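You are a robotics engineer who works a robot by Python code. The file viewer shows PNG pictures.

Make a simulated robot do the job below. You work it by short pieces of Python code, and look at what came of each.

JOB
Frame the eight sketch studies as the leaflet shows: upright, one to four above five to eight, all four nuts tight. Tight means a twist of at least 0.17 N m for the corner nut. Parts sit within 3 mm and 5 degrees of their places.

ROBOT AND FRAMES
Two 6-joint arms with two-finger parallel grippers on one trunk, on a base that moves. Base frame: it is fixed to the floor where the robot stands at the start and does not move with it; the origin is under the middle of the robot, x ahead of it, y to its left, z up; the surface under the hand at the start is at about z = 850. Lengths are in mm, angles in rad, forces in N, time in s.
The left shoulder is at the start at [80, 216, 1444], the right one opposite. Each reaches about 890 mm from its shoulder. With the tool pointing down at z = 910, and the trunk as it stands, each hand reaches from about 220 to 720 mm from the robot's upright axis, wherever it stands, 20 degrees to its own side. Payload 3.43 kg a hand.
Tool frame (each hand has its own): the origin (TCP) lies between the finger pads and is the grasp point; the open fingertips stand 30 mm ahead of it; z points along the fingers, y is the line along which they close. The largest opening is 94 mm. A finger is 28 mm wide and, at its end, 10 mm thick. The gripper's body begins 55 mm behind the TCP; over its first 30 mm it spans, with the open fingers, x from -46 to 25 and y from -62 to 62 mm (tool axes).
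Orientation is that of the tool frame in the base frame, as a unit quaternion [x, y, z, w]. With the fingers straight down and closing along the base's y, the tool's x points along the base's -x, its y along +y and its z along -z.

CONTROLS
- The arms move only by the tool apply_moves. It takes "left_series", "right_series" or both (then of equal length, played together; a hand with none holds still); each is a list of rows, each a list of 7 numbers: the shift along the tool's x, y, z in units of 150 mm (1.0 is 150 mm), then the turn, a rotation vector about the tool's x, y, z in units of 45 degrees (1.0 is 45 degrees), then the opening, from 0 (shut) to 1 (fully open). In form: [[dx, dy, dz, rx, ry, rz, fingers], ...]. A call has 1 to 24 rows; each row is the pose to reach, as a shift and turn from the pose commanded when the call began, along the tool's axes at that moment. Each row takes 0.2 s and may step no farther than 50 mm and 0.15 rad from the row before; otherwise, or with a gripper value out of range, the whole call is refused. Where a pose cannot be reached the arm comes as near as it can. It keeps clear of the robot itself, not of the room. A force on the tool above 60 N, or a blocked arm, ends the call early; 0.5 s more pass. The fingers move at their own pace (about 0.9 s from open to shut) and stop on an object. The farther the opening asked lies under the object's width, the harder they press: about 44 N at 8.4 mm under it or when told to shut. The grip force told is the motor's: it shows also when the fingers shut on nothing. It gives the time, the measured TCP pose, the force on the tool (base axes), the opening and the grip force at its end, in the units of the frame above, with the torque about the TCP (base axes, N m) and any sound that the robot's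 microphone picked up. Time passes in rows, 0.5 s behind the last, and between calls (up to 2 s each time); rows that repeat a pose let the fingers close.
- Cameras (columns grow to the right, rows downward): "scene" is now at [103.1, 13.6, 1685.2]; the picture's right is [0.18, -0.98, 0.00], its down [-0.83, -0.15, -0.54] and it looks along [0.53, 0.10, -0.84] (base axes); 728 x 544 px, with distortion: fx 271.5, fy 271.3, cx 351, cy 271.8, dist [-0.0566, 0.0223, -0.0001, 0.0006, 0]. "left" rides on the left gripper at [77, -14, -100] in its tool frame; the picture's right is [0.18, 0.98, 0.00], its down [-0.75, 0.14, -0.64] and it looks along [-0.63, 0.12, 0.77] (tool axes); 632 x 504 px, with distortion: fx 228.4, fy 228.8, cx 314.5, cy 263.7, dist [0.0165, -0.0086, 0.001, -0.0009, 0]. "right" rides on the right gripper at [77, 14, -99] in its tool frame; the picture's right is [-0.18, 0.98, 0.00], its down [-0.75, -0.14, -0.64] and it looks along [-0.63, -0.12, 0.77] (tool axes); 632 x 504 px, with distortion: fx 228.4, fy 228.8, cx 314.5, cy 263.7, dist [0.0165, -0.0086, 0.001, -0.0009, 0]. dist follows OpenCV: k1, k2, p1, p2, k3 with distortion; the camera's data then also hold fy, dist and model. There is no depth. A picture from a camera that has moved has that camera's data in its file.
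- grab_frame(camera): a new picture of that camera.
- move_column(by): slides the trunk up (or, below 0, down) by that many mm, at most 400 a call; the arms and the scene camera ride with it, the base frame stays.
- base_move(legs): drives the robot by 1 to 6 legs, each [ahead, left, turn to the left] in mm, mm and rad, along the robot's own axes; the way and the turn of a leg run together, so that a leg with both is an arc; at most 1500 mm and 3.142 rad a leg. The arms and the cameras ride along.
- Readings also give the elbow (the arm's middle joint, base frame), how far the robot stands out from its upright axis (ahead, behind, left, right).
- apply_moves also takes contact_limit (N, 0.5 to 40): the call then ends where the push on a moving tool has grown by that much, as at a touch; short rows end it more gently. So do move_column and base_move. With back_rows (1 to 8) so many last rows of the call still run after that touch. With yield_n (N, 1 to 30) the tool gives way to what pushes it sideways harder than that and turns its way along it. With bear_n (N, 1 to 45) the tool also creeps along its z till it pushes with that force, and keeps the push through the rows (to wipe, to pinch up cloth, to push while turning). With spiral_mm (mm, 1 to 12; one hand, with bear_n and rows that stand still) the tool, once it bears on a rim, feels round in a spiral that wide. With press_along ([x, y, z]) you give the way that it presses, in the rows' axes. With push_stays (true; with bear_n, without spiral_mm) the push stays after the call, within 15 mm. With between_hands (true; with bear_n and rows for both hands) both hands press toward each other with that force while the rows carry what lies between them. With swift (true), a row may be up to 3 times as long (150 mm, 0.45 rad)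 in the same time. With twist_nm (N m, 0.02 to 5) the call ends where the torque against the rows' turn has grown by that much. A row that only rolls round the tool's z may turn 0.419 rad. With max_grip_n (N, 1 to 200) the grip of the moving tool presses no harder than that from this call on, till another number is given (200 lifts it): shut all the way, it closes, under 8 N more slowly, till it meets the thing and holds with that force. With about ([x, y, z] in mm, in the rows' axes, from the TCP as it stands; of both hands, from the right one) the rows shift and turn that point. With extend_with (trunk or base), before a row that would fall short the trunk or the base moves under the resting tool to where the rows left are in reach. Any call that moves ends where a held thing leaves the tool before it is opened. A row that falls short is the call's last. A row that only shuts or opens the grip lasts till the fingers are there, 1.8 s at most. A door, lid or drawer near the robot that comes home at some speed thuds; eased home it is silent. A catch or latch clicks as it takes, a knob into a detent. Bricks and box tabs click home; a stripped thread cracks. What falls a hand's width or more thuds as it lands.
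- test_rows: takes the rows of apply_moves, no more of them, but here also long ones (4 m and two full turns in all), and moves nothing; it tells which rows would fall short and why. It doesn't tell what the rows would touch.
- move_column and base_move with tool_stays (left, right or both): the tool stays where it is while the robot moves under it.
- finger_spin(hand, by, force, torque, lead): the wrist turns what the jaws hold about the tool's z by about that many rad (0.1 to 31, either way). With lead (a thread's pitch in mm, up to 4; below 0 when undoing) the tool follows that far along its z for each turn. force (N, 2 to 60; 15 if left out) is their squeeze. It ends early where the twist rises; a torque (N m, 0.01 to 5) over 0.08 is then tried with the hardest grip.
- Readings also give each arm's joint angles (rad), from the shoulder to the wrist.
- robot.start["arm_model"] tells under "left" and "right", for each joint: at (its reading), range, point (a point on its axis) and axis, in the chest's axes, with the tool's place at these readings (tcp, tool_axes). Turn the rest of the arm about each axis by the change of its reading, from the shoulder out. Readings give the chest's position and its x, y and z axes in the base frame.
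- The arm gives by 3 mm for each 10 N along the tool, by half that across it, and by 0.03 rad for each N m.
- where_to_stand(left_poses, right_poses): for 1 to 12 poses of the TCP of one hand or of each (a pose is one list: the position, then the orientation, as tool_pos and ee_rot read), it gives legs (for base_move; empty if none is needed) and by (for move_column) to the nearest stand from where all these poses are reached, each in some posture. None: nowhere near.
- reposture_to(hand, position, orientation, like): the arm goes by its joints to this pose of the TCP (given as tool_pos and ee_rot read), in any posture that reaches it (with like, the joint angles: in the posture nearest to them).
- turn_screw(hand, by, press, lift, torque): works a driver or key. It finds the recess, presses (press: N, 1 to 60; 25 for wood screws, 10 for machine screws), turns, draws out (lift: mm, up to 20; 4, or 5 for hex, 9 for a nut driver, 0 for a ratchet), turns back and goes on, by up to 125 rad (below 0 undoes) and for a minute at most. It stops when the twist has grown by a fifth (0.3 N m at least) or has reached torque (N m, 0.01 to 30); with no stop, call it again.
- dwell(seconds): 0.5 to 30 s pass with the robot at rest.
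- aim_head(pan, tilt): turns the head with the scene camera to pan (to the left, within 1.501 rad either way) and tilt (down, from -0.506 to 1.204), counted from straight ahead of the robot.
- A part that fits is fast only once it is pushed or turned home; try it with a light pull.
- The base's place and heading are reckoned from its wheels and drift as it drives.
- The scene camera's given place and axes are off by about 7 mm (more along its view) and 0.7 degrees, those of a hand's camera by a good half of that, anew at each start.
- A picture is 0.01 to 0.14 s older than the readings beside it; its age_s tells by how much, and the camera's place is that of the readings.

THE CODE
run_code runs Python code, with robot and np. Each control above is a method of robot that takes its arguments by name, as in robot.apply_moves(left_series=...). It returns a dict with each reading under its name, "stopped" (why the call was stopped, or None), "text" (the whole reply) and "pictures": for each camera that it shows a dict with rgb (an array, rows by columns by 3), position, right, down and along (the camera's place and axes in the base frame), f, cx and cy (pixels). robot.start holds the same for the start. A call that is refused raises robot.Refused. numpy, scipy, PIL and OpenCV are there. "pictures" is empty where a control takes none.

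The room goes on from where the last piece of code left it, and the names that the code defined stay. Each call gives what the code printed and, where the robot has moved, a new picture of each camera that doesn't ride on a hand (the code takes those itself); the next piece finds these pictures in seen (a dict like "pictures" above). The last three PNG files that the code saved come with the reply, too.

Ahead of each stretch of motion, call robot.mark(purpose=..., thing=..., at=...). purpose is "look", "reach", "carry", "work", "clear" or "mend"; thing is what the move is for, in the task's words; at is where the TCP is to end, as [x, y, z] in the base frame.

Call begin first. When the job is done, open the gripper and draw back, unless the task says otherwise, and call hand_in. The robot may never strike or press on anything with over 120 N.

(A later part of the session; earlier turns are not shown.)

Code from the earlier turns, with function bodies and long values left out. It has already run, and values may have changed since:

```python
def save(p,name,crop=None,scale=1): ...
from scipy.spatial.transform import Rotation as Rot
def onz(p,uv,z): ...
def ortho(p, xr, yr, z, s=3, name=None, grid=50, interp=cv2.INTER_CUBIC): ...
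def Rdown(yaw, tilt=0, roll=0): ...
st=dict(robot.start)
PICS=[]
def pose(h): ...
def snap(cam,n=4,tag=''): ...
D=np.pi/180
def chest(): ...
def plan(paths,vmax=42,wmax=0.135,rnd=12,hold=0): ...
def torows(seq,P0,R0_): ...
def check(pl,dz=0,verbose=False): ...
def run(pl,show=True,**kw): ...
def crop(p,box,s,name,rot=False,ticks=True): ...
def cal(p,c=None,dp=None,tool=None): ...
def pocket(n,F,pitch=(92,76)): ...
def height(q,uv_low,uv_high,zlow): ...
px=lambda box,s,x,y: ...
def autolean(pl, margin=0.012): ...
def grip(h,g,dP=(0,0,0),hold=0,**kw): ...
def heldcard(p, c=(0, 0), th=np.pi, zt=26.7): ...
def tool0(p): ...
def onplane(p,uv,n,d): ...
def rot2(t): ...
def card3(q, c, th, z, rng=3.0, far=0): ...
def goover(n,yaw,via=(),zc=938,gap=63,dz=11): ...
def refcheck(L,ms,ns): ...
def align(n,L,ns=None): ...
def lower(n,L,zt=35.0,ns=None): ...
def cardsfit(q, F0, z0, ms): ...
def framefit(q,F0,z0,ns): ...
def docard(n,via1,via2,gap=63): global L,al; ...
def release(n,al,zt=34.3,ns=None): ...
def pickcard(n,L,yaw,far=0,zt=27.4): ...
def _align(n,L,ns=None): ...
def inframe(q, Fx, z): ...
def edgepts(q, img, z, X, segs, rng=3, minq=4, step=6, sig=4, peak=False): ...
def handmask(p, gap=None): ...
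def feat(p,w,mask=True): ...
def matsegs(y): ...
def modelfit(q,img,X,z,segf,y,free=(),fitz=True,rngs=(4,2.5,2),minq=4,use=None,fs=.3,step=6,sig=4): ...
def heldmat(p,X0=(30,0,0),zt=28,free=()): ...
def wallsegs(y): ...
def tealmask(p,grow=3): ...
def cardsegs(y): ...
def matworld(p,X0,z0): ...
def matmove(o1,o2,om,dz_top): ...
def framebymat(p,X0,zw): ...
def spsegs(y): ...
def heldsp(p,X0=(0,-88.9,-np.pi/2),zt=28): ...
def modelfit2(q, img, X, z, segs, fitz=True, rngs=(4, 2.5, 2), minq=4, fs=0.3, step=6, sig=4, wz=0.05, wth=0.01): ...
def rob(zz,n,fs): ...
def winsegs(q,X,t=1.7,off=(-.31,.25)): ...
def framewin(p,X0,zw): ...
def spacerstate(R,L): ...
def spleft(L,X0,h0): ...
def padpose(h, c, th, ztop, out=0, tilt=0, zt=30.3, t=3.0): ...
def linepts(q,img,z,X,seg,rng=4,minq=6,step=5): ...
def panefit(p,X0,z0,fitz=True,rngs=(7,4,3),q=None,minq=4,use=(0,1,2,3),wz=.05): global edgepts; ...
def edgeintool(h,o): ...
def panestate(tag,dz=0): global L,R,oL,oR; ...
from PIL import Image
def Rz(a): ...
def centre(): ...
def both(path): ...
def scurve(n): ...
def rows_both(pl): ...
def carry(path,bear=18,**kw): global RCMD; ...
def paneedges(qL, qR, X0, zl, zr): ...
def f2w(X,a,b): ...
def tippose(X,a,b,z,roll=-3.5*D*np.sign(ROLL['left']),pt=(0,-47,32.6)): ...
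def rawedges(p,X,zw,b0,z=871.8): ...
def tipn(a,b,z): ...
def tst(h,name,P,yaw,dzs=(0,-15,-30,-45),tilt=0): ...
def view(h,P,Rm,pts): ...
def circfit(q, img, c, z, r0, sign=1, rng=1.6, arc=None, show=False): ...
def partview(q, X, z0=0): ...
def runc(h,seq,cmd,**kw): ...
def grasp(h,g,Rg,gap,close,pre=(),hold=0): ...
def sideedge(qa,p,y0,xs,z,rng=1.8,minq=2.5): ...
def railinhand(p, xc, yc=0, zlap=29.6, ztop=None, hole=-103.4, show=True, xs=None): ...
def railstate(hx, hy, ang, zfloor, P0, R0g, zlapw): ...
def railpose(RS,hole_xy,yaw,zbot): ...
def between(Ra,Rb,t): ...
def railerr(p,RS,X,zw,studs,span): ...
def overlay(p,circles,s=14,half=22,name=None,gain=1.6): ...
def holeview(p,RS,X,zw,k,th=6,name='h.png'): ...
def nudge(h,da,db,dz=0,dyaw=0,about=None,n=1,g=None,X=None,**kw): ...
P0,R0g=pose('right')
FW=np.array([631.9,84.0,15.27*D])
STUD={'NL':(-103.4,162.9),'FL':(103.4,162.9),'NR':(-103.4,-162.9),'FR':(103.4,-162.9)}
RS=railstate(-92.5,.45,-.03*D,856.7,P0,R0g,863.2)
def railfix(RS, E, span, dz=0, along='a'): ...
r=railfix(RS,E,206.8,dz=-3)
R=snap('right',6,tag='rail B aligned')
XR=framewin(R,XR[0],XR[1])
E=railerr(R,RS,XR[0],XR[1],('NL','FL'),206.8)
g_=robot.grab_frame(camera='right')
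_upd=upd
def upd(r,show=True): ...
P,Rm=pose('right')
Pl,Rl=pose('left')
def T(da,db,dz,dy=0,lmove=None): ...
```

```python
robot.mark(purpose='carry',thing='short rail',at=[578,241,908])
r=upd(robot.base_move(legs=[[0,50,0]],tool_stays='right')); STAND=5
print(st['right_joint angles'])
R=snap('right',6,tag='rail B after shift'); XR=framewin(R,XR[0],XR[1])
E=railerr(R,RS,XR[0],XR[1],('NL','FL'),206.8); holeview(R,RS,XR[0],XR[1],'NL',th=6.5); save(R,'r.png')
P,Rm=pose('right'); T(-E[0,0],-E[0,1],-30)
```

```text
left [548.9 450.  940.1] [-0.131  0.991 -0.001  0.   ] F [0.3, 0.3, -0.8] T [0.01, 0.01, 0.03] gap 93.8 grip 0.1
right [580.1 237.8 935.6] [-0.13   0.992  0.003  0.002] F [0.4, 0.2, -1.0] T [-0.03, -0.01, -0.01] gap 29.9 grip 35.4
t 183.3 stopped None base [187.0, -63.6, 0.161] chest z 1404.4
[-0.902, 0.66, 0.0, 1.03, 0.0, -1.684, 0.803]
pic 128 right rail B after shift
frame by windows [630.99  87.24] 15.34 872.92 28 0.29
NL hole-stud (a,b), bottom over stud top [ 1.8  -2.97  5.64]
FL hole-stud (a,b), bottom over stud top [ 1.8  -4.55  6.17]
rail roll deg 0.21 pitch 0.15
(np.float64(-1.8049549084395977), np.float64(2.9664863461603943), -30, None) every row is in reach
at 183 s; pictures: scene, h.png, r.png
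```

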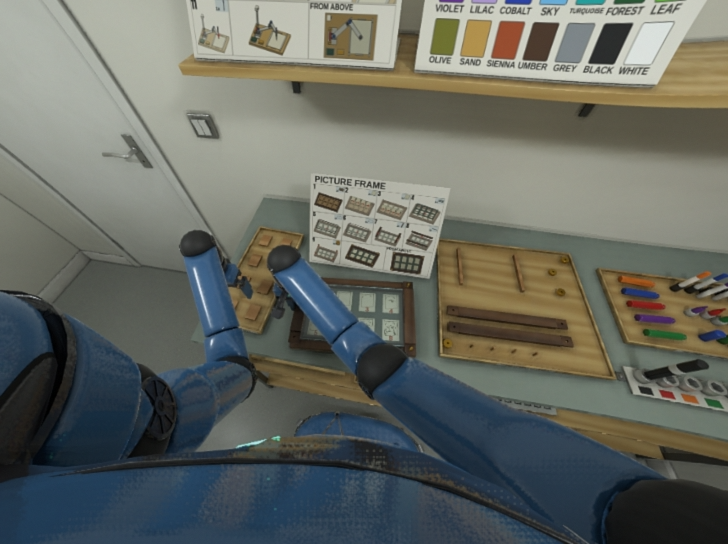

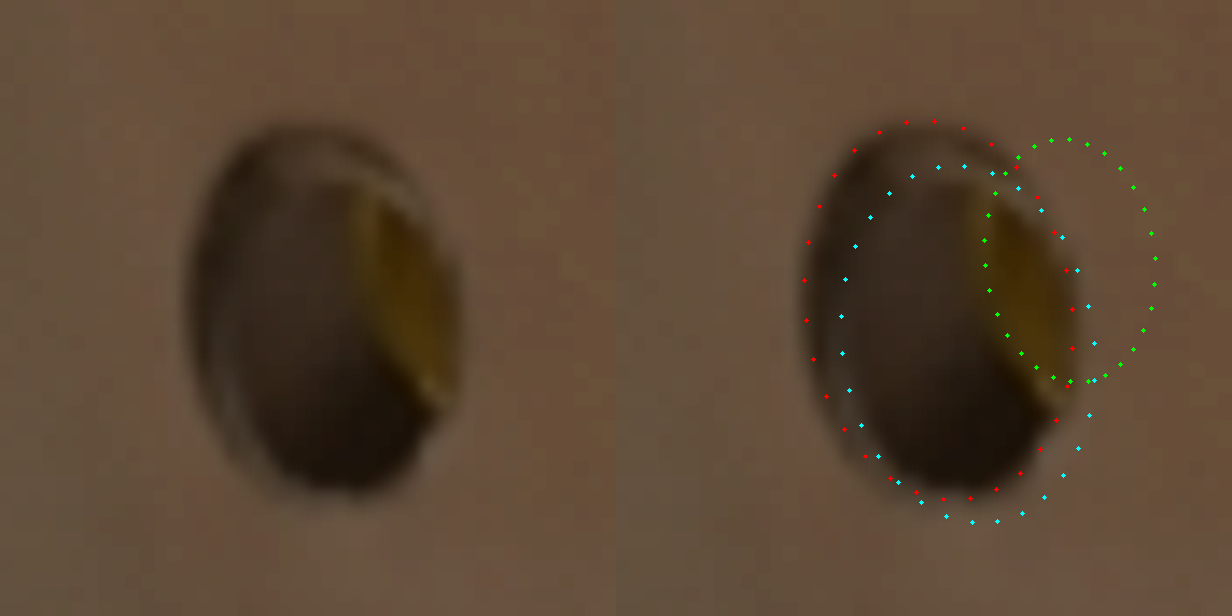

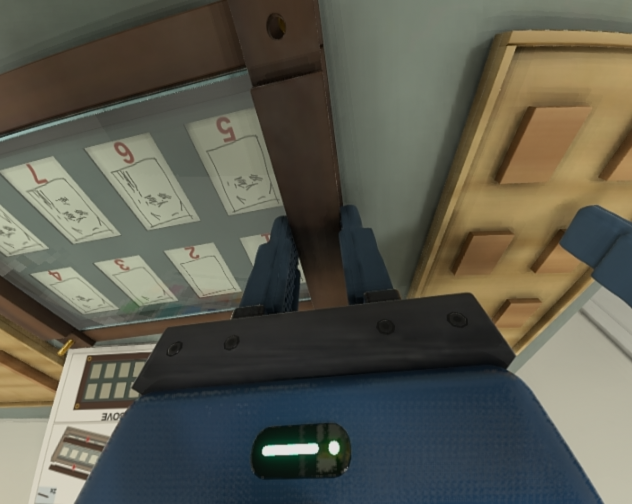

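```python
r=railfix(RS,E,206.8,dz=-3)
R=snap('right',6,tag='rail B aligned'); XR=framewin(R,XR[0],XR[1])
E=railerr(R,RS,XR[0],XR[1],('NL','FL'),206.8); holeview(R,RS,XR[0],XR[1],'NL',th=6.5);
```

```text
shift [-1.8   2.97] turn deg 0.44
left [548.  450.9 938.8] [-0.131  0.991 -0.001  0.   ] F [-0.6, 0.3, 0.0] T [0.0, 0.0, -0.04] gap 93.8 grip 0.0
right [578.  239.5 933.4] [-0.134  0.991  0.002  0.002] F [0.0, 0.3, -1.2] T [-0.03, -0.01, -0.01] gap 29.9 grip 35.2
t 183.8 stopped None base [186.9, -63.6, 0.161] chest z 1403.1
pic 129 right rail B aligned
frame by windows [631.16  86.1 ] 15.26 873.84 29 0.33
NL hole-stud (a,b), bottom over stud top [ 0.13 -0.59  2.55]
FL hole-stud (a,b), bottom over stud top [ 0.12 -0.19  3.03]
rail roll deg 0.09 pitch 0.13
at 184 s; pictures: scene, h.png
```

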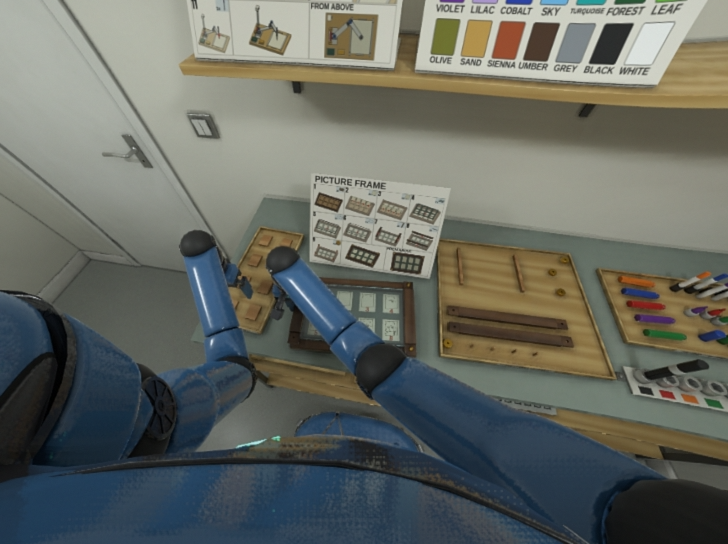

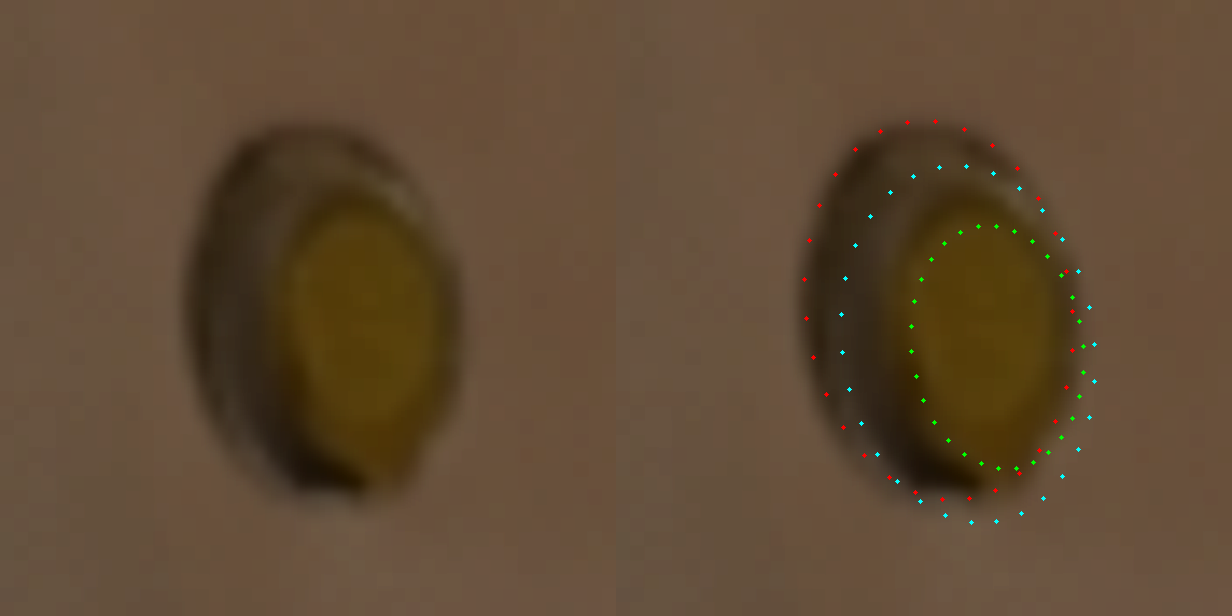

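```python
P,Rm=pose('right'); c=np.r_[rot2(FW[2])@[-.55,.1],0]
robot.mark(purpose='carry',thing='short rail',at=(P-[0,0,27]).round().tolist())
r=run({'right':[(P+c+[0,0,-z],Rm,22) for z in (1.5,3.5,6.5,11.5,16.5,21.5,25.3,27.3)]},contact_limit=5)
R=snap('right',6,tag='rail B down'); XR=framewin(R,XR[0],XR[1])
E=railerr(R,RS,XR[0],XR[1],('NL','FL'),206.8); save(R,'r.png',scale=2)
```

```text
left [547.9 450.7 939.1] [-0.131  0.991 -0.001  0.   ] F [0.7, -0.9, -0.1] T [0.03, -0.02, -0.01] gap 93.8 grip 0.0
right [576.  241.5 906.9] [-0.134  0.991  0.002  0.002] F [0.1, -1.0, 3.9] T [-0.12, 0.13, 0.01] gap 29.9 grip 35.1
t 185.6 stopped None base [186.9, -63.6, 0.161] chest z 1403.2
pic 130 right rail B down
frame by windows [630.06  87.42] 15.27 872.73 27 0.31
NL hole-stud (a,b), bottom over stud top [ -0.56   0.31 -22.84]
FL hole-stud (a,b), bottom over stud top [ -0.56   0.69 -22.36]
rail roll deg 0.09 pitch 0.13
at 186 s; pictures: scene, r.png
```

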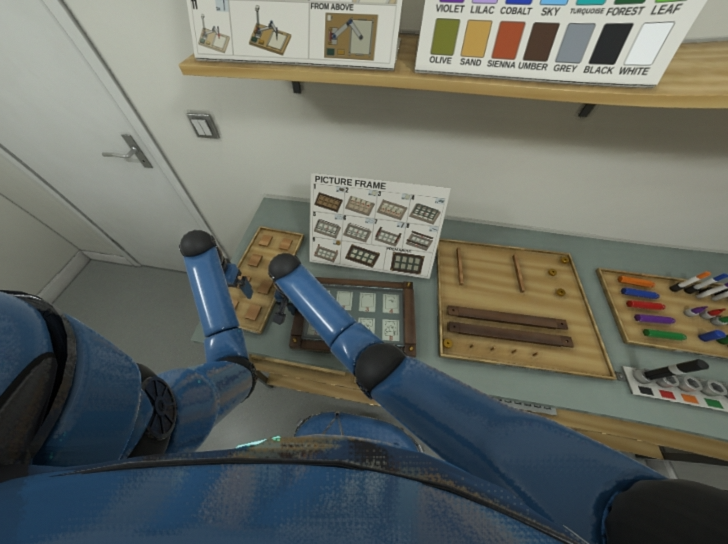

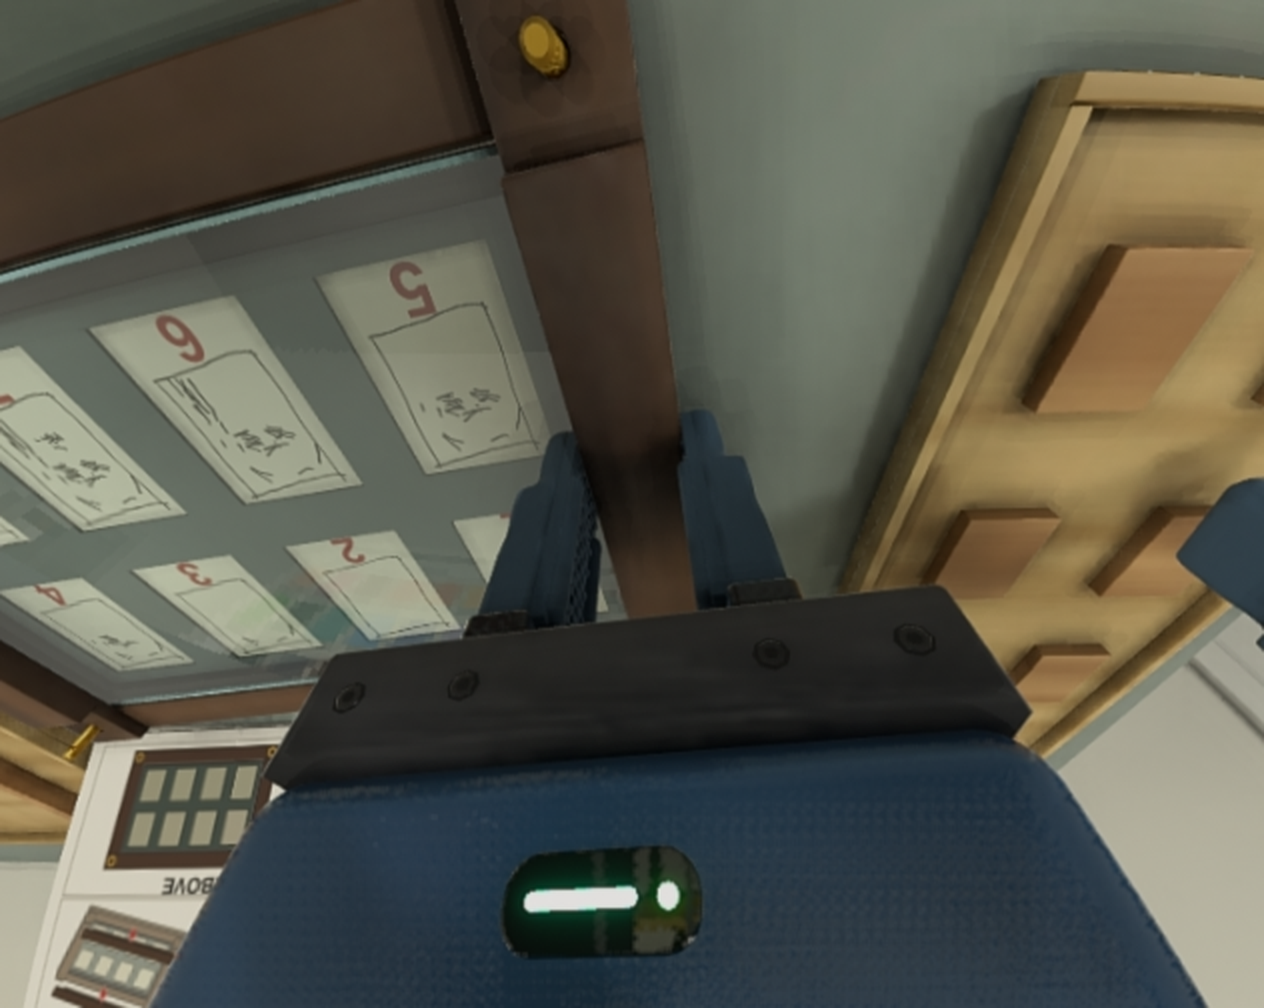

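```python
def holeat(i,uv,z):
    p=PICS[i]; q=cal(p); return circfit(q,feat(p,(.5,.3,.2),mask=False),onz(q,uv,z)[0,:2],z,3.5,sign=0,rng=1)[0][:2]
hl={'L1r':holeat(122,(423.5,153),870),'L2r':holeat(122,(436,39.5),870),'L1l':holeat(121,(174,293),870),'L2l':holeat(121,(135,243),870)}
print(hl)
for k in ('L1','L2'):
    d=hl[k+'l']-hl[k+'r']; print(k,np.linalg.norm(d),np.arctan2(d[1],d[0])/D)
d=hl['L1l']-hl['L1r']; d/=np.linalg.norm(d); XL1=np.r_[hl['L1r']+162.9*d,np.arctan2(d[1],d[0])]
P,Rm=pose('right')
robot.mark(purpose='clear',thing='short rail',at=(P+[0,0,28]).round().tolist())
r=run({'right':[(P+[0,0,.9],Rm,22),(P+[0,0,.9],Rm,44)]},show=False)
g=np.r_[f2w(XL1,-72,0),925]
P,Rm=pose('right')
pl=plan({'right':[(P+[0,0,30],Rm,44),(np.r_[f2w(FW,0,-200),937],between(Rm,Rdown(XL1[2]),.5),44),(g,Rdown(XL1[2]),44)]},rnd=10,vmax=46); check(pl)
print(robot.test_rows(right_series=torows(pl['right'],*pose('right')))['text'])
robot.mark(purpose='reach',thing='long rail',at=[*g[:2].round().tolist(),892])
r=run(pl)
R=snap('right',6,tag='over L1'); save(R,'r.png',scale=2)
qa=partview(cal(R),XL1,870); print(qa['position']); ortho(qa,(-190,60),(-60,80),0,s=4.5,grid=20,name='o.png');
```

```text
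{'L1r': array([ 807.74747104, -520.88592357]), 'L2r': array([ 754.35430468, -532.2465765 ]), 'L1l': array([ 741.70226955, -197.27297039]), 'L2l': array([ 688.72652598, -208.57172074])}
L1 330.2836842831851 101.53491668507613
L2 330.26113545419855 101.46181466549672
right 18 rows; max ik err 0.0 at 16 qmin [-0.91  0.19  0.    0.99 -0.   -1.96 -2.11] qmax [ 0.49  0.67  0.    1.77  0.   -1.65  0.8 ] maxstep 0.2
every row is in reach
left [548.1 450.5 939. ] [-0.131  0.991 -0.001  0.   ] F [-0.2, 0.5, 0.2] T [-0.02, 0.01, -0.02] gap 93.8 grip 0.0
right [ 789.4 -434.1  924.2] [ 0.774 -0.633 -0.001  0.   ] F [0.8, -0.5, -0.2] T [-0.01, -0.01, 0.02] gap 44.0 grip 0.0
t 190.7 stopped None base [186.9, -63.6, 0.161] chest z 1403.1
pic 131 right over L1
[-151.26003757   13.18202332  151.7899043 ]
at 191 s; pictures: scene, r.png, o.png
```

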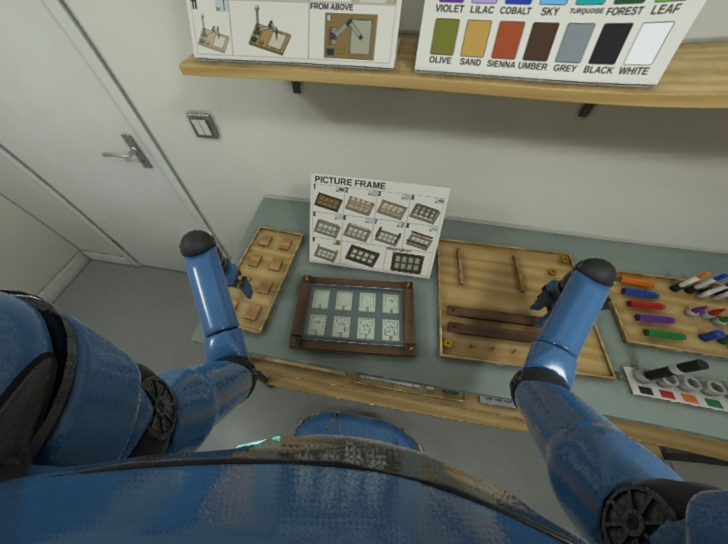

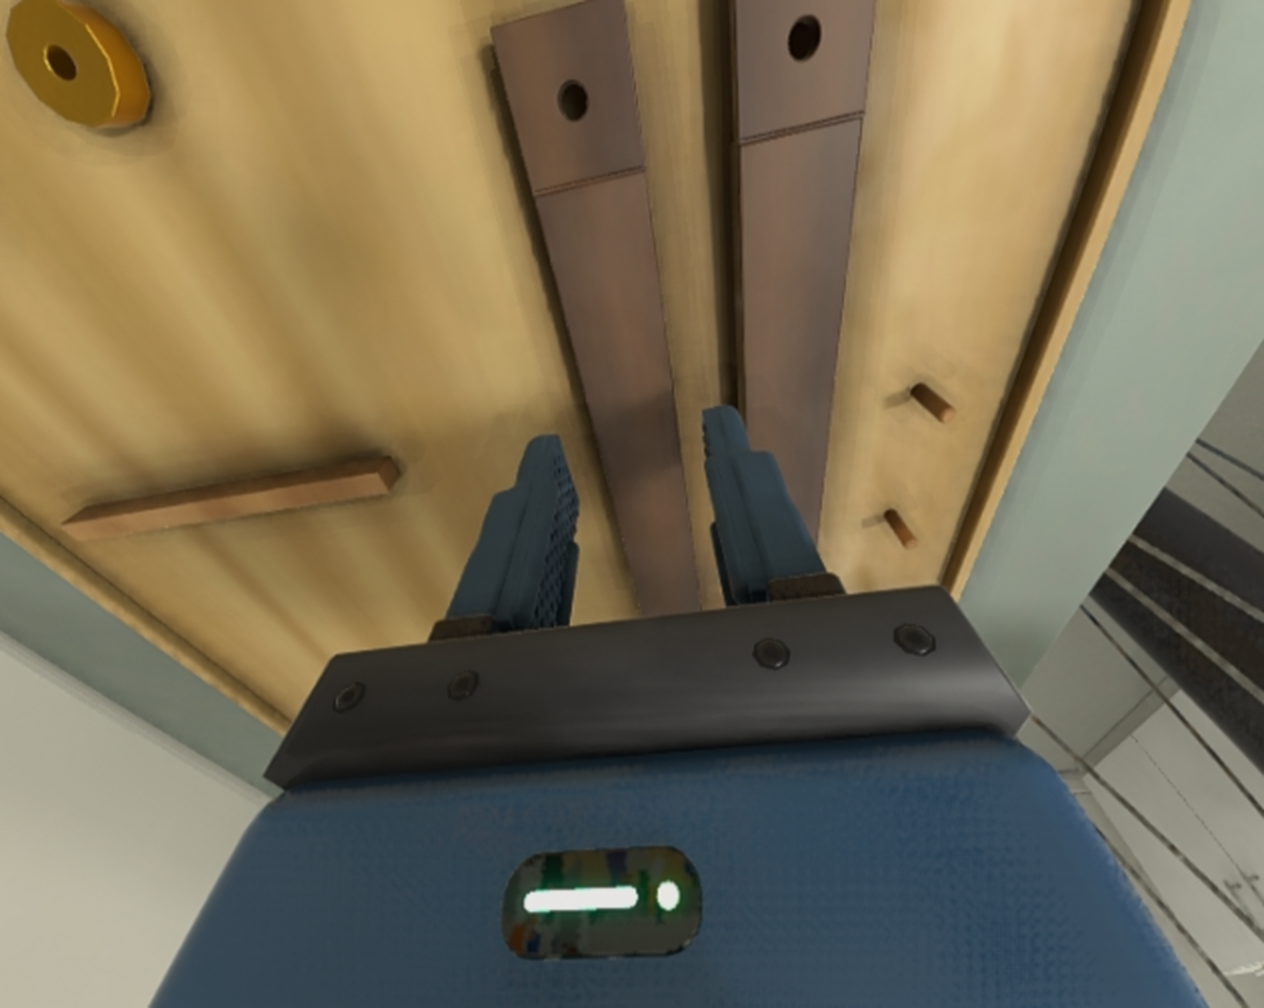

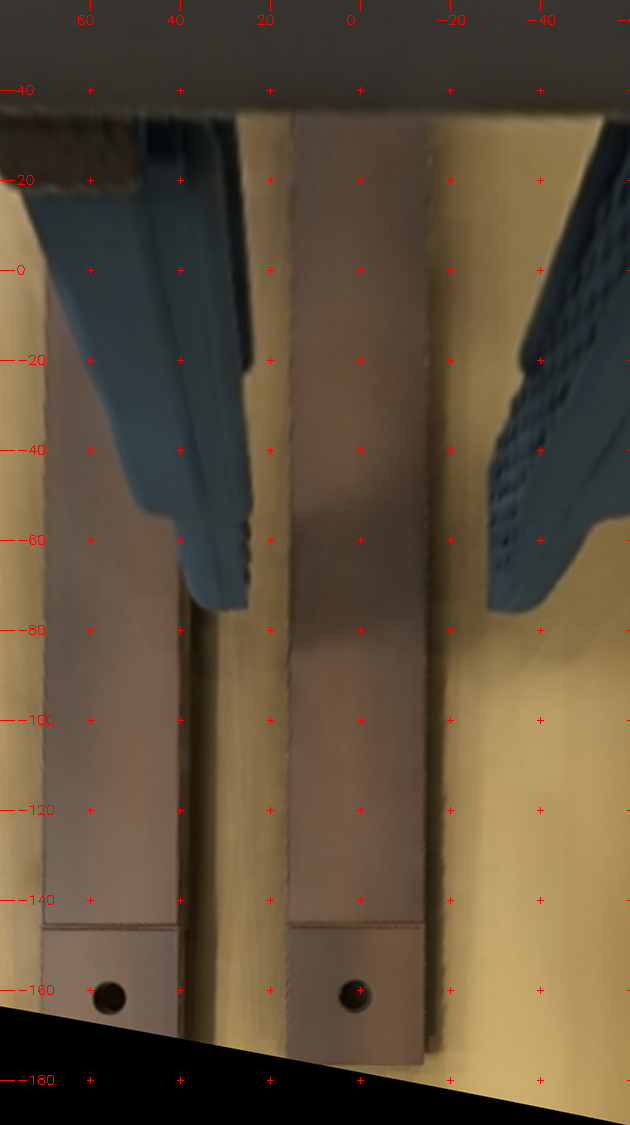

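```python
XL1b=np.r_[f2w(XL1,1.6,.55),XL1[2]-.25*D]
g=np.r_[f2w(XL1b,-71.5,0),891.8]; Rg=Rdown(XL1b[2])
robot.mark(purpose='reach',thing='long rail',at=g.round().tolist())
r=grasp('right',g,Rg,44,20,pre=[(0,0,16),(0,0,4.5)])
R=snap('right',6,tag='L1 gripped'); save(R,'r.png',scale=2)
zt=pose('right')[0][2]-870
h,eA,eB,qt=railinhand(R,71.5,zlap=zt,ztop=zt,hole=-162.9)
```

```text
down [787.6, -428.5, 891.2] [-0.3  0.2  0.2]
left [548.  450.6 939. ] [-0.131  0.991 -0.001  0.   ] F [-0.4, -0.4, 0.1] T [-0.02, 0.02, 0.03] gap 93.8 grip 0.1
right [ 787.5 -429.6  890.8] [ 0.774 -0.634 -0.001  0.   ] F [-0.7, -0.2, -0.4] T [-0.04, 0.02, 0.0] gap 30.1 grip 44.9
t 192.5 stopped None base [186.9, -63.6, 0.161] chest z 1403.1
pic 132 right L1 gripped
hole [-92.62   0.49   3.63] 0.03
[[-72.62 -67.62 -62.62 -57.62 -52.62 -47.62 -42.62 -37.62 -32.62 -22.62]
 [ 15.08  15.3   15.37  16.21  15.76  15.44  15.68  14.73  14.8   14.67]
 [ 17.05  23.56  22.12  15.39  17.66  18.77  16.08  17.23  17.86  11.83]]
[[-72.62 -67.62 -62.62 -57.62 -52.62 -47.62 -42.62 -37.62 -32.62 -27.62 -22.62  45.    50.    55.    60.    65.  ]
 [-14.71 -14.74 -14.75 -14.81 -14.91 -14.82 -14.95 -14.99 -14.97 -15.09 -15.09 -16.48 -15.17 -16.59 -16.66 -15.87]
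 [ 46.32  50.34  51.61  52.72  56.48  46.5   45.83  45.38  44.03  50.84  47.43   4.99   6.03   8.22   6.95   7.97]]
at 193 s; pictures: scene, r.png
```

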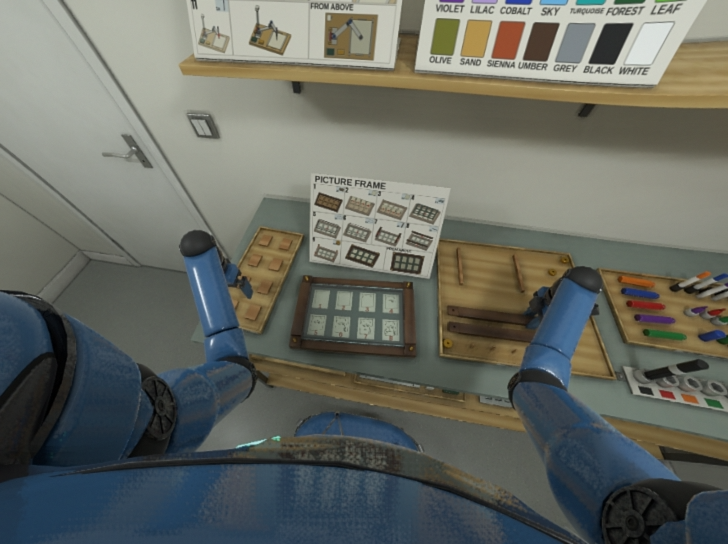

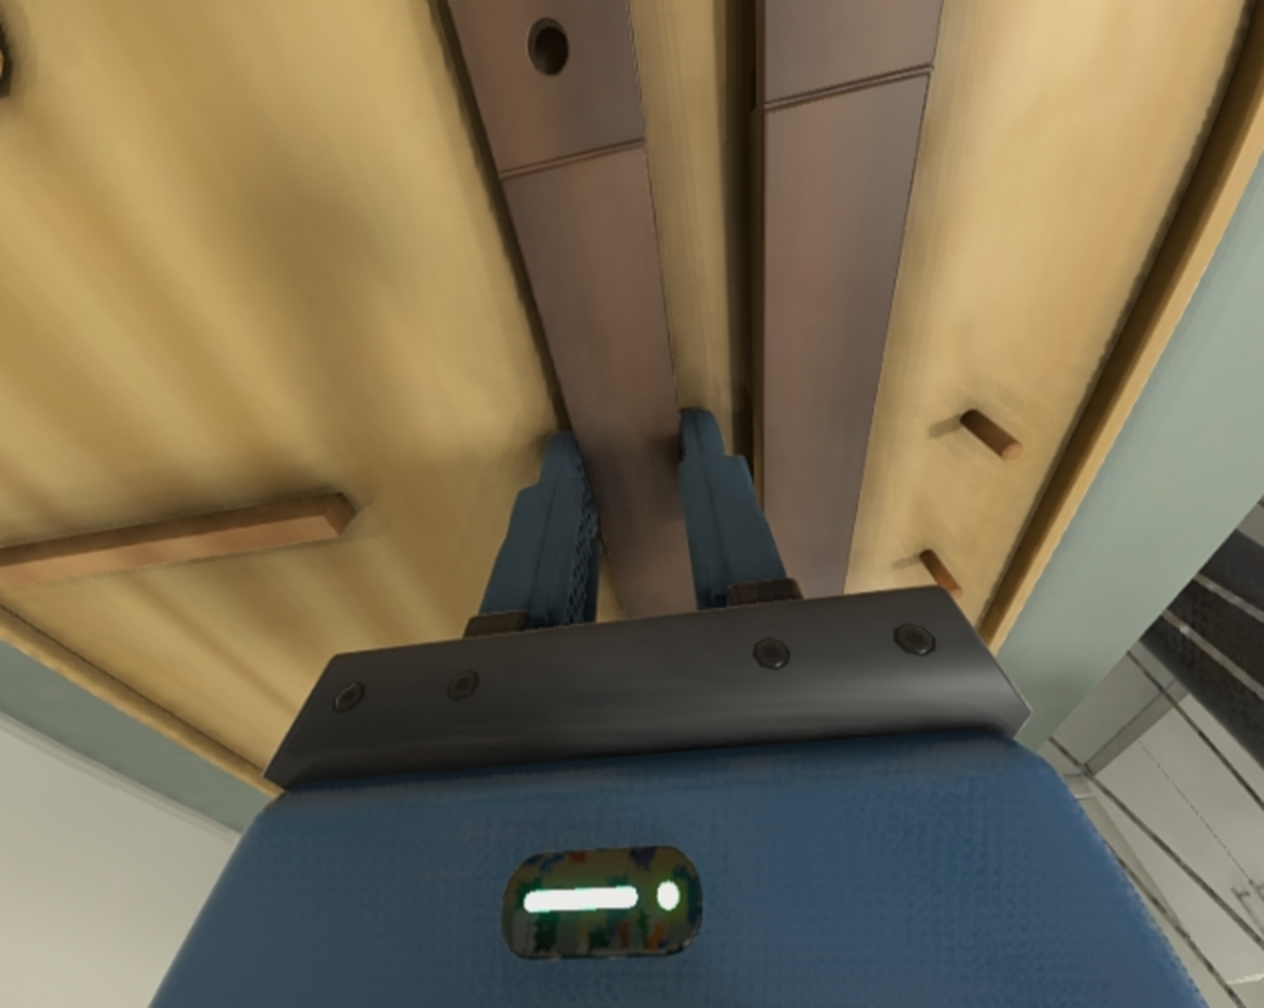

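```python
P0,R0g=pose('right'); RS=railstate(h[0],.3,-.05*D,856.8,P0,R0g,870); print(RS)
FW=np.array([631.0,85.0,15.28*D]); ZW=873.8; ZS=ZW+23.7
Ph,Rh=railpose(RS,f2w(FW,*STUD['FR']),FW[2]+np.pi/2,ZS+6); print(Ph)
up=Rot.from_rotvec(np.array([np.cos(FW[2]),np.sin(FW[2]),0])*.4*D).as_matrix(); Rh=up@Rh; print('far end rises',(Rh@RS['R'])[2,0]*325)
pl=plan({'right':[(P0+[0,0,26],R0g,20),(np.r_[(P0+(Ph-P0)*.15)[:2],946],between(R0g,Rh,.3),20),(np.r_[Ph[:2],946],Rh,20),(Ph,Rh,20,.5)]},rnd=10,vmax=44)
check(pl); print(robot.test_rows(right_series=torows(pl['right']+[(Ph-[0,0,31],Rh,20)],*pose('right')))['text'])
robot.mark(purpose='carry',thing='long rail',at=(Ph-[0,0,30]).round().tolist())
r=run(pl)
R=snap('right',6,tag='L1 over studs'); save(R,'r.png',scale=2)
h2,eA,eB,qt=railinhand(R,71.5,zlap=zt,ztop=zt,hole=-162.9)
XR=framewin(R,FW,ZW)
L=snap('left',4,tag='L1 over studs'); save(L,'l.png',scale=2)
```

```text
{'R': array([[-0.99999843, -0.0008707 , -0.0015464 ],
       [-0.00087266,  0.99999882,  0.00126669],
       [ 0.0015453 ,  0.00126804, -0.999998  ]]), 'hole': array([92.64191709,  0.28327967, 33.99997363])}
[749.51117484  44.48940865 937.64280857]
far end rises 2.268909596837504
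right 13 rows; max ik err 0.0 at 11 qmin [-0.44  0.36  0.    1.2   0.   -1.92 -2.1 ] qmax [ 0.49  0.56  0.    1.56  0.01 -1.75 -1.24] maxstep 0.11
every row is in reach
left [548.1 450.5 939. ] [-0.131  0.991 -0.001  0.   ] F [0.0, 0.7, 0.6] T [0.02, 0.01, -0.01] gap 93.8 grip 0.1
right [750.   46.9 938. ] [ 0.795 -0.606 -0.002 -0.001] F [0.3, -0.9, -0.5] T [-0.06, -0.02, -0.03] gap 29.9 grip 43.6
t 195.6 stopped None base [186.9, -63.6, 0.161] chest z 1403.1
pic 133 right L1 over studs
hole [-92.68   0.51   3.61] 0.06
[[-72.68 -67.68 -62.68 -57.68 -52.68 -47.68 -42.68 -37.68 -32.68 -27.68 -22.68]
 [ 15.56  15.31  15.54  15.66  15.64  15.55  15.48  15.44  15.46  15.43  15.5 ]
 [ 21.82  20.8   16.99  16.42  13.79  15.13  19.31  20.47  25.92  23.93  26.96]]
[[-72.68 -67.68 -62.68 -57.68 -52.68 -47.68 -42.68 -37.68 -32.68 -27.68 -22.68  45.    50.    55.    60.    65.  ]
 [-15.01 -15.05 -15.05 -15.16 -15.07 -15.15 -14.83 -14.72 -14.92 -14.91 -15.26 -15.41 -15.61 -15.29 -15.22 -15.55]
 [ 19.76  23.97  15.18  17.15  12.87  13.07  12.07  11.02  10.99   9.12  16.04  18.93  21.45  19.44  20.62  12.79]]
frame by windows [631.61  85.34] 15.37 873.61 20 0.2
pic 134 left L1 over studs
at 196 s; pictures: scene, r.png, l.png
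```

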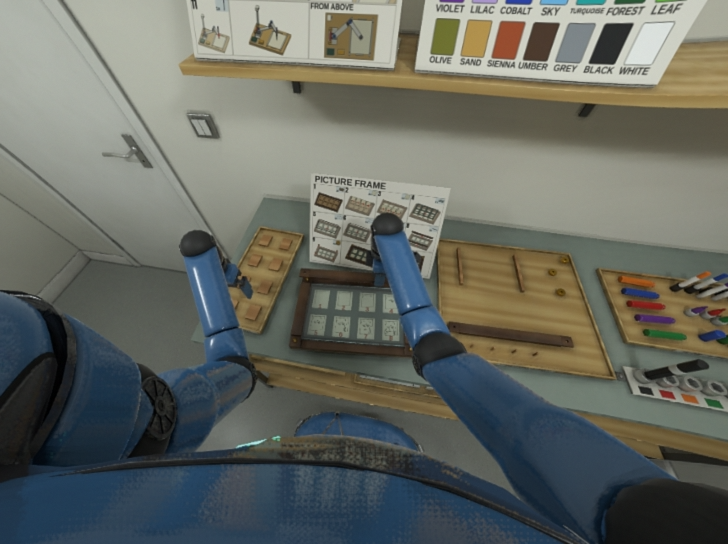

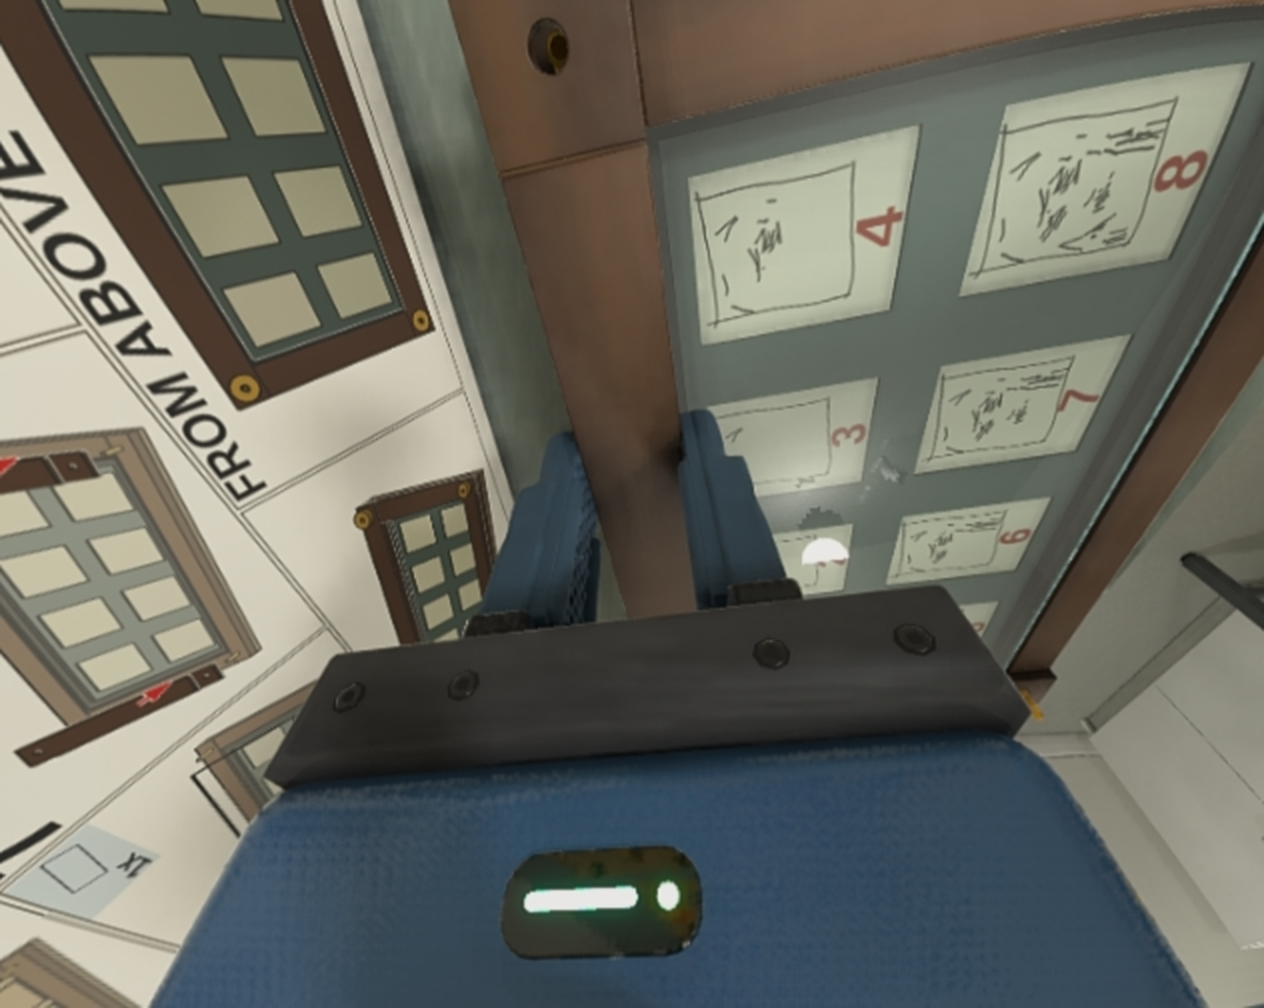

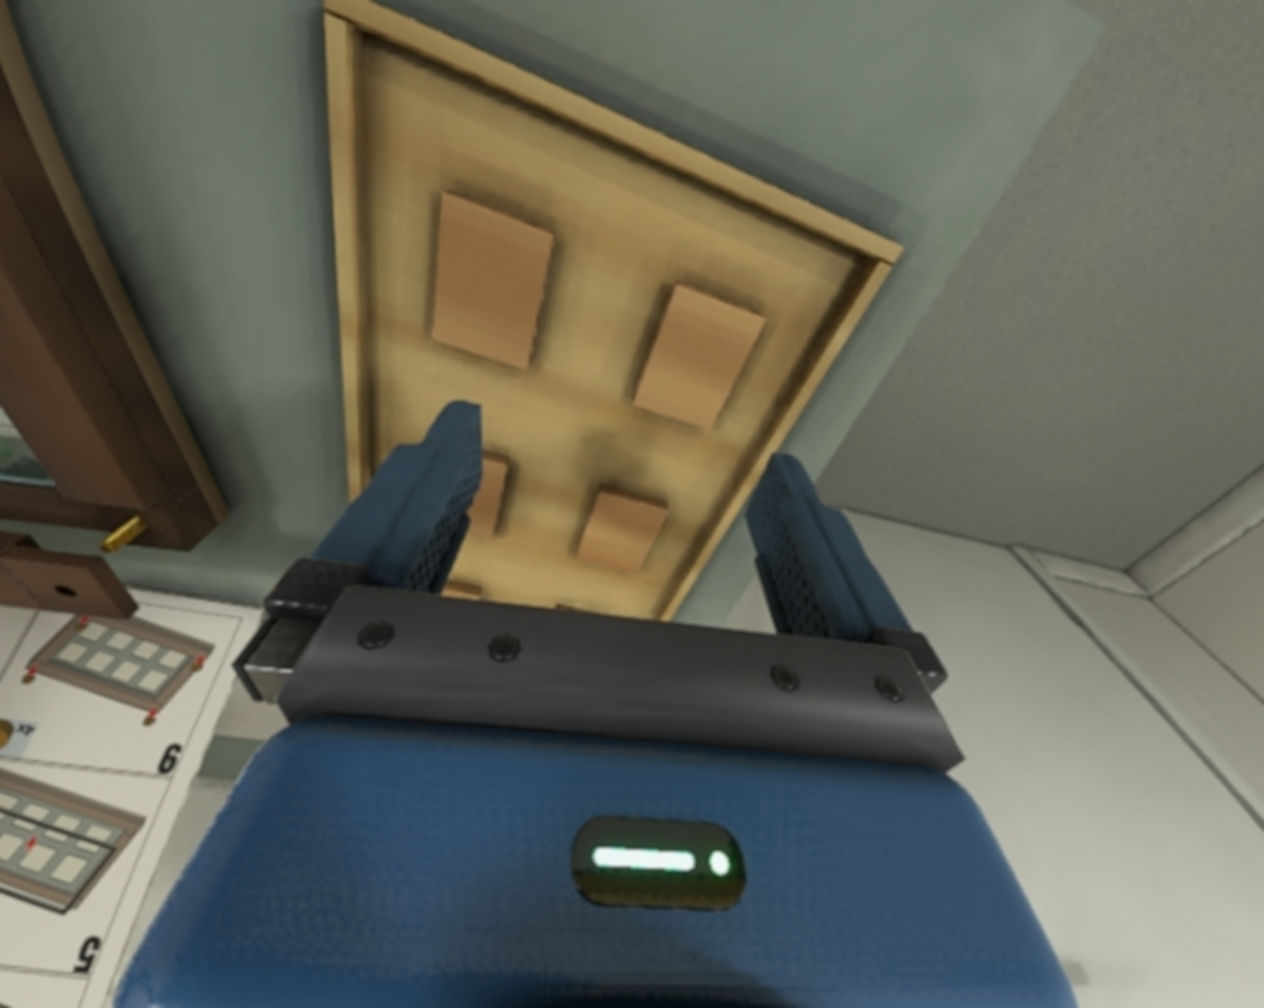

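```python
RS=railstate(-92.68,.45,-.22*D,856.8,P0,R0g,870)
E=railerr(R,RS,XR[0],XR[1],('FR','FL'),325.8); holeview(R,RS,XR[0],XR[1],'FR',th=13.2);
crop(L,(15,245,95,310),14,'l.png')
def leftcheck(L,uv_stud,uv_hole,k,zhole_over_stud):
    q=cal(L); zs=ZS-1
    s=onz(q,uv_stud,zs)[0]; c=q['position']; hh=onz(q,uv_hole,zs+zhole_over_stud)[0]
    d=(s-c)[:2]; d/=np.linalg.norm(d); n=np.array([-d[1],d[0]]); M=rot2(-FW[2])
    print('stud',(M@(s[:2]-FW[:2])).round(1),'hole-stud',(M@(hh-s)[:2]).round(2),'across',round(n@(hh-s)[:2],2),'across dir',(M@n).round(2),'along',round(d@(hh-s)[:2],2))
```

```text
FR hole-stud (a,b), bottom over stud top [0.11 1.91 6.28]
FL hole-stud (a,b), bottom over stud top [1.37 1.91 7.21]
rail roll deg -0.02 pitch 0.16
at 196 s; pictures: h.png, l.png
```

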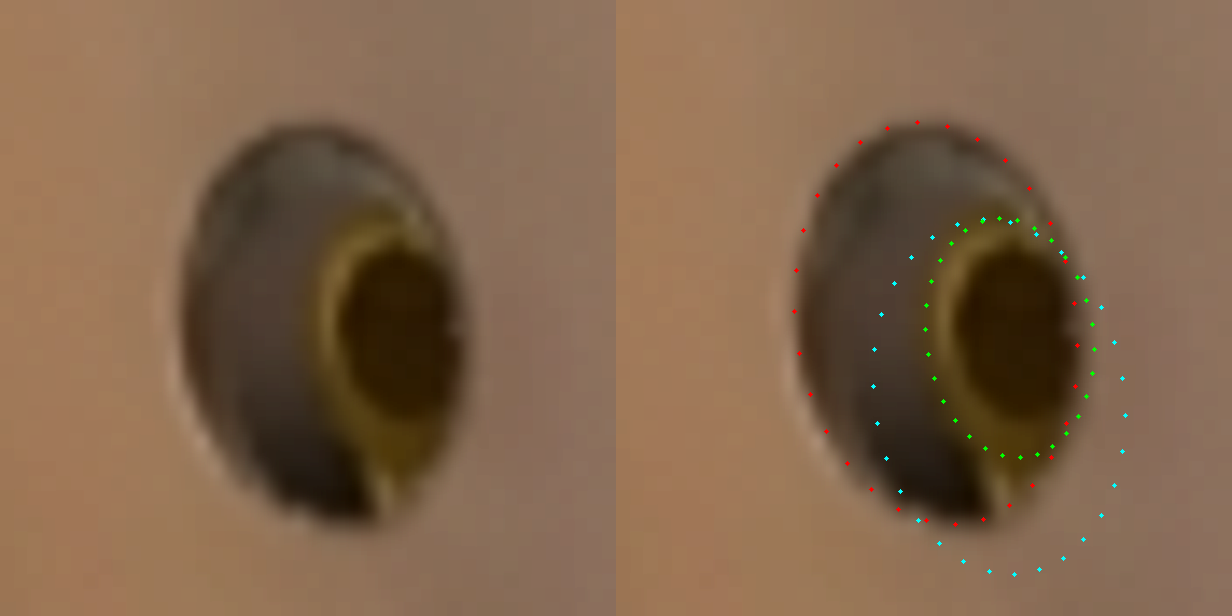

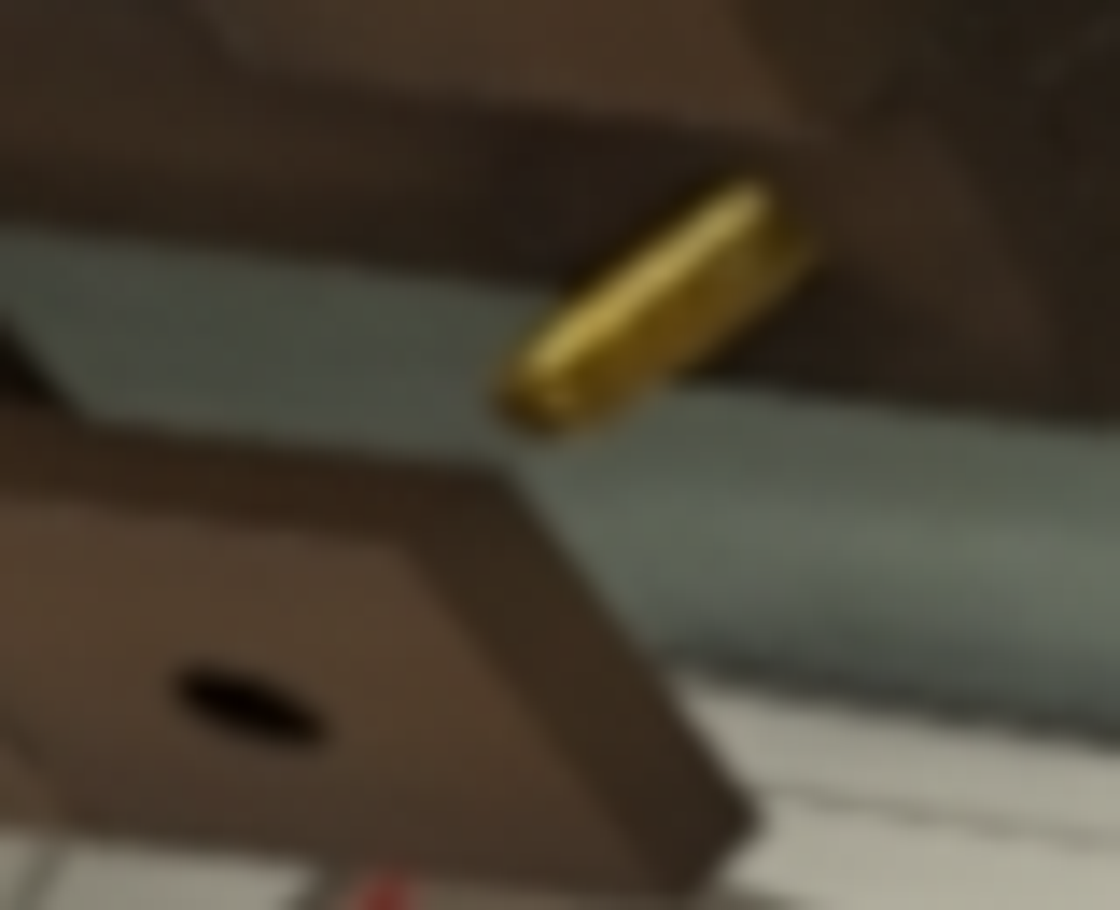

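```python
def px(x,y,box=(15,245),s=14): return (box[0]+x/s-.5,box[1]+y/s-.5)
leftcheck(L,px(543,403),px(250,706),'FL',7.2+13.2)
q=cal(L); print(onz(q,px(543,403),896.5),onz(q,px(770,215),879.5),q['position'])
```

```text
stud [ 99.9 170.1] hole-stud [ 4.39 -1.05] across 2.65 across dir [0.76 0.65] along 3.66
[[682.54911066 275.4334121  896.5       ]] [[681.92276436 275.29338477 879.5       ]] [ 473.62036976  416.94357918 1039.43034547]
at 196 s; pictures: none, as the robot has not moved
```

```python
E2=np.array([[.1,1.9,0],[1.5,1.9,0]])
r=railfix(RS,E2,325.8,dz=-9.5,along='b')
R=snap('right',6,tag='L1 aligned'); XR=framewin(R,XR[0],XR[1])
E=railerr(R,RS,XR[0],XR[1],('FR','FL'),325.8); holeview(R,RS,XR[0],XR[1],'FR',th=13.2);
L=snap('left',4,tag='L1 aligned'); crop(L,(15,245,95,310),14,'l.png');
```

```text
shift [-0.1 -1.9] turn deg 0.25
left [548.2 450.8 938.8] [-0.131  0.991 -0.001  0.   ] F [-0.2, 0.7, 0.1] T [-0.02, 0.0, 0.0] gap 93.8 grip 0.0
right [749.5  44.6 928.2] [ 0.795 -0.606 -0.002 -0.001] F [0.0, 0.0, -0.3] T [-0.06, -0.03, -0.01] gap 29.9 grip 43.8
t 196.1 stopped None base [186.9, -63.6, 0.161] chest z 1403.1
pic 135 right L1 aligned
frame by windows [631.53  85.18] 15.37 873.58 20 0.2
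FR hole-stud (a,b), bottom over stud top [-0.86 -0.04 -3.49]
FL hole-stud (a,b), bottom over stud top [ 0.39 -0.04 -2.56]
rail roll deg -0.02 pitch 0.16
pic 136 left L1 aligned
at 196 s; pictures: scene, h.png, l.png
```

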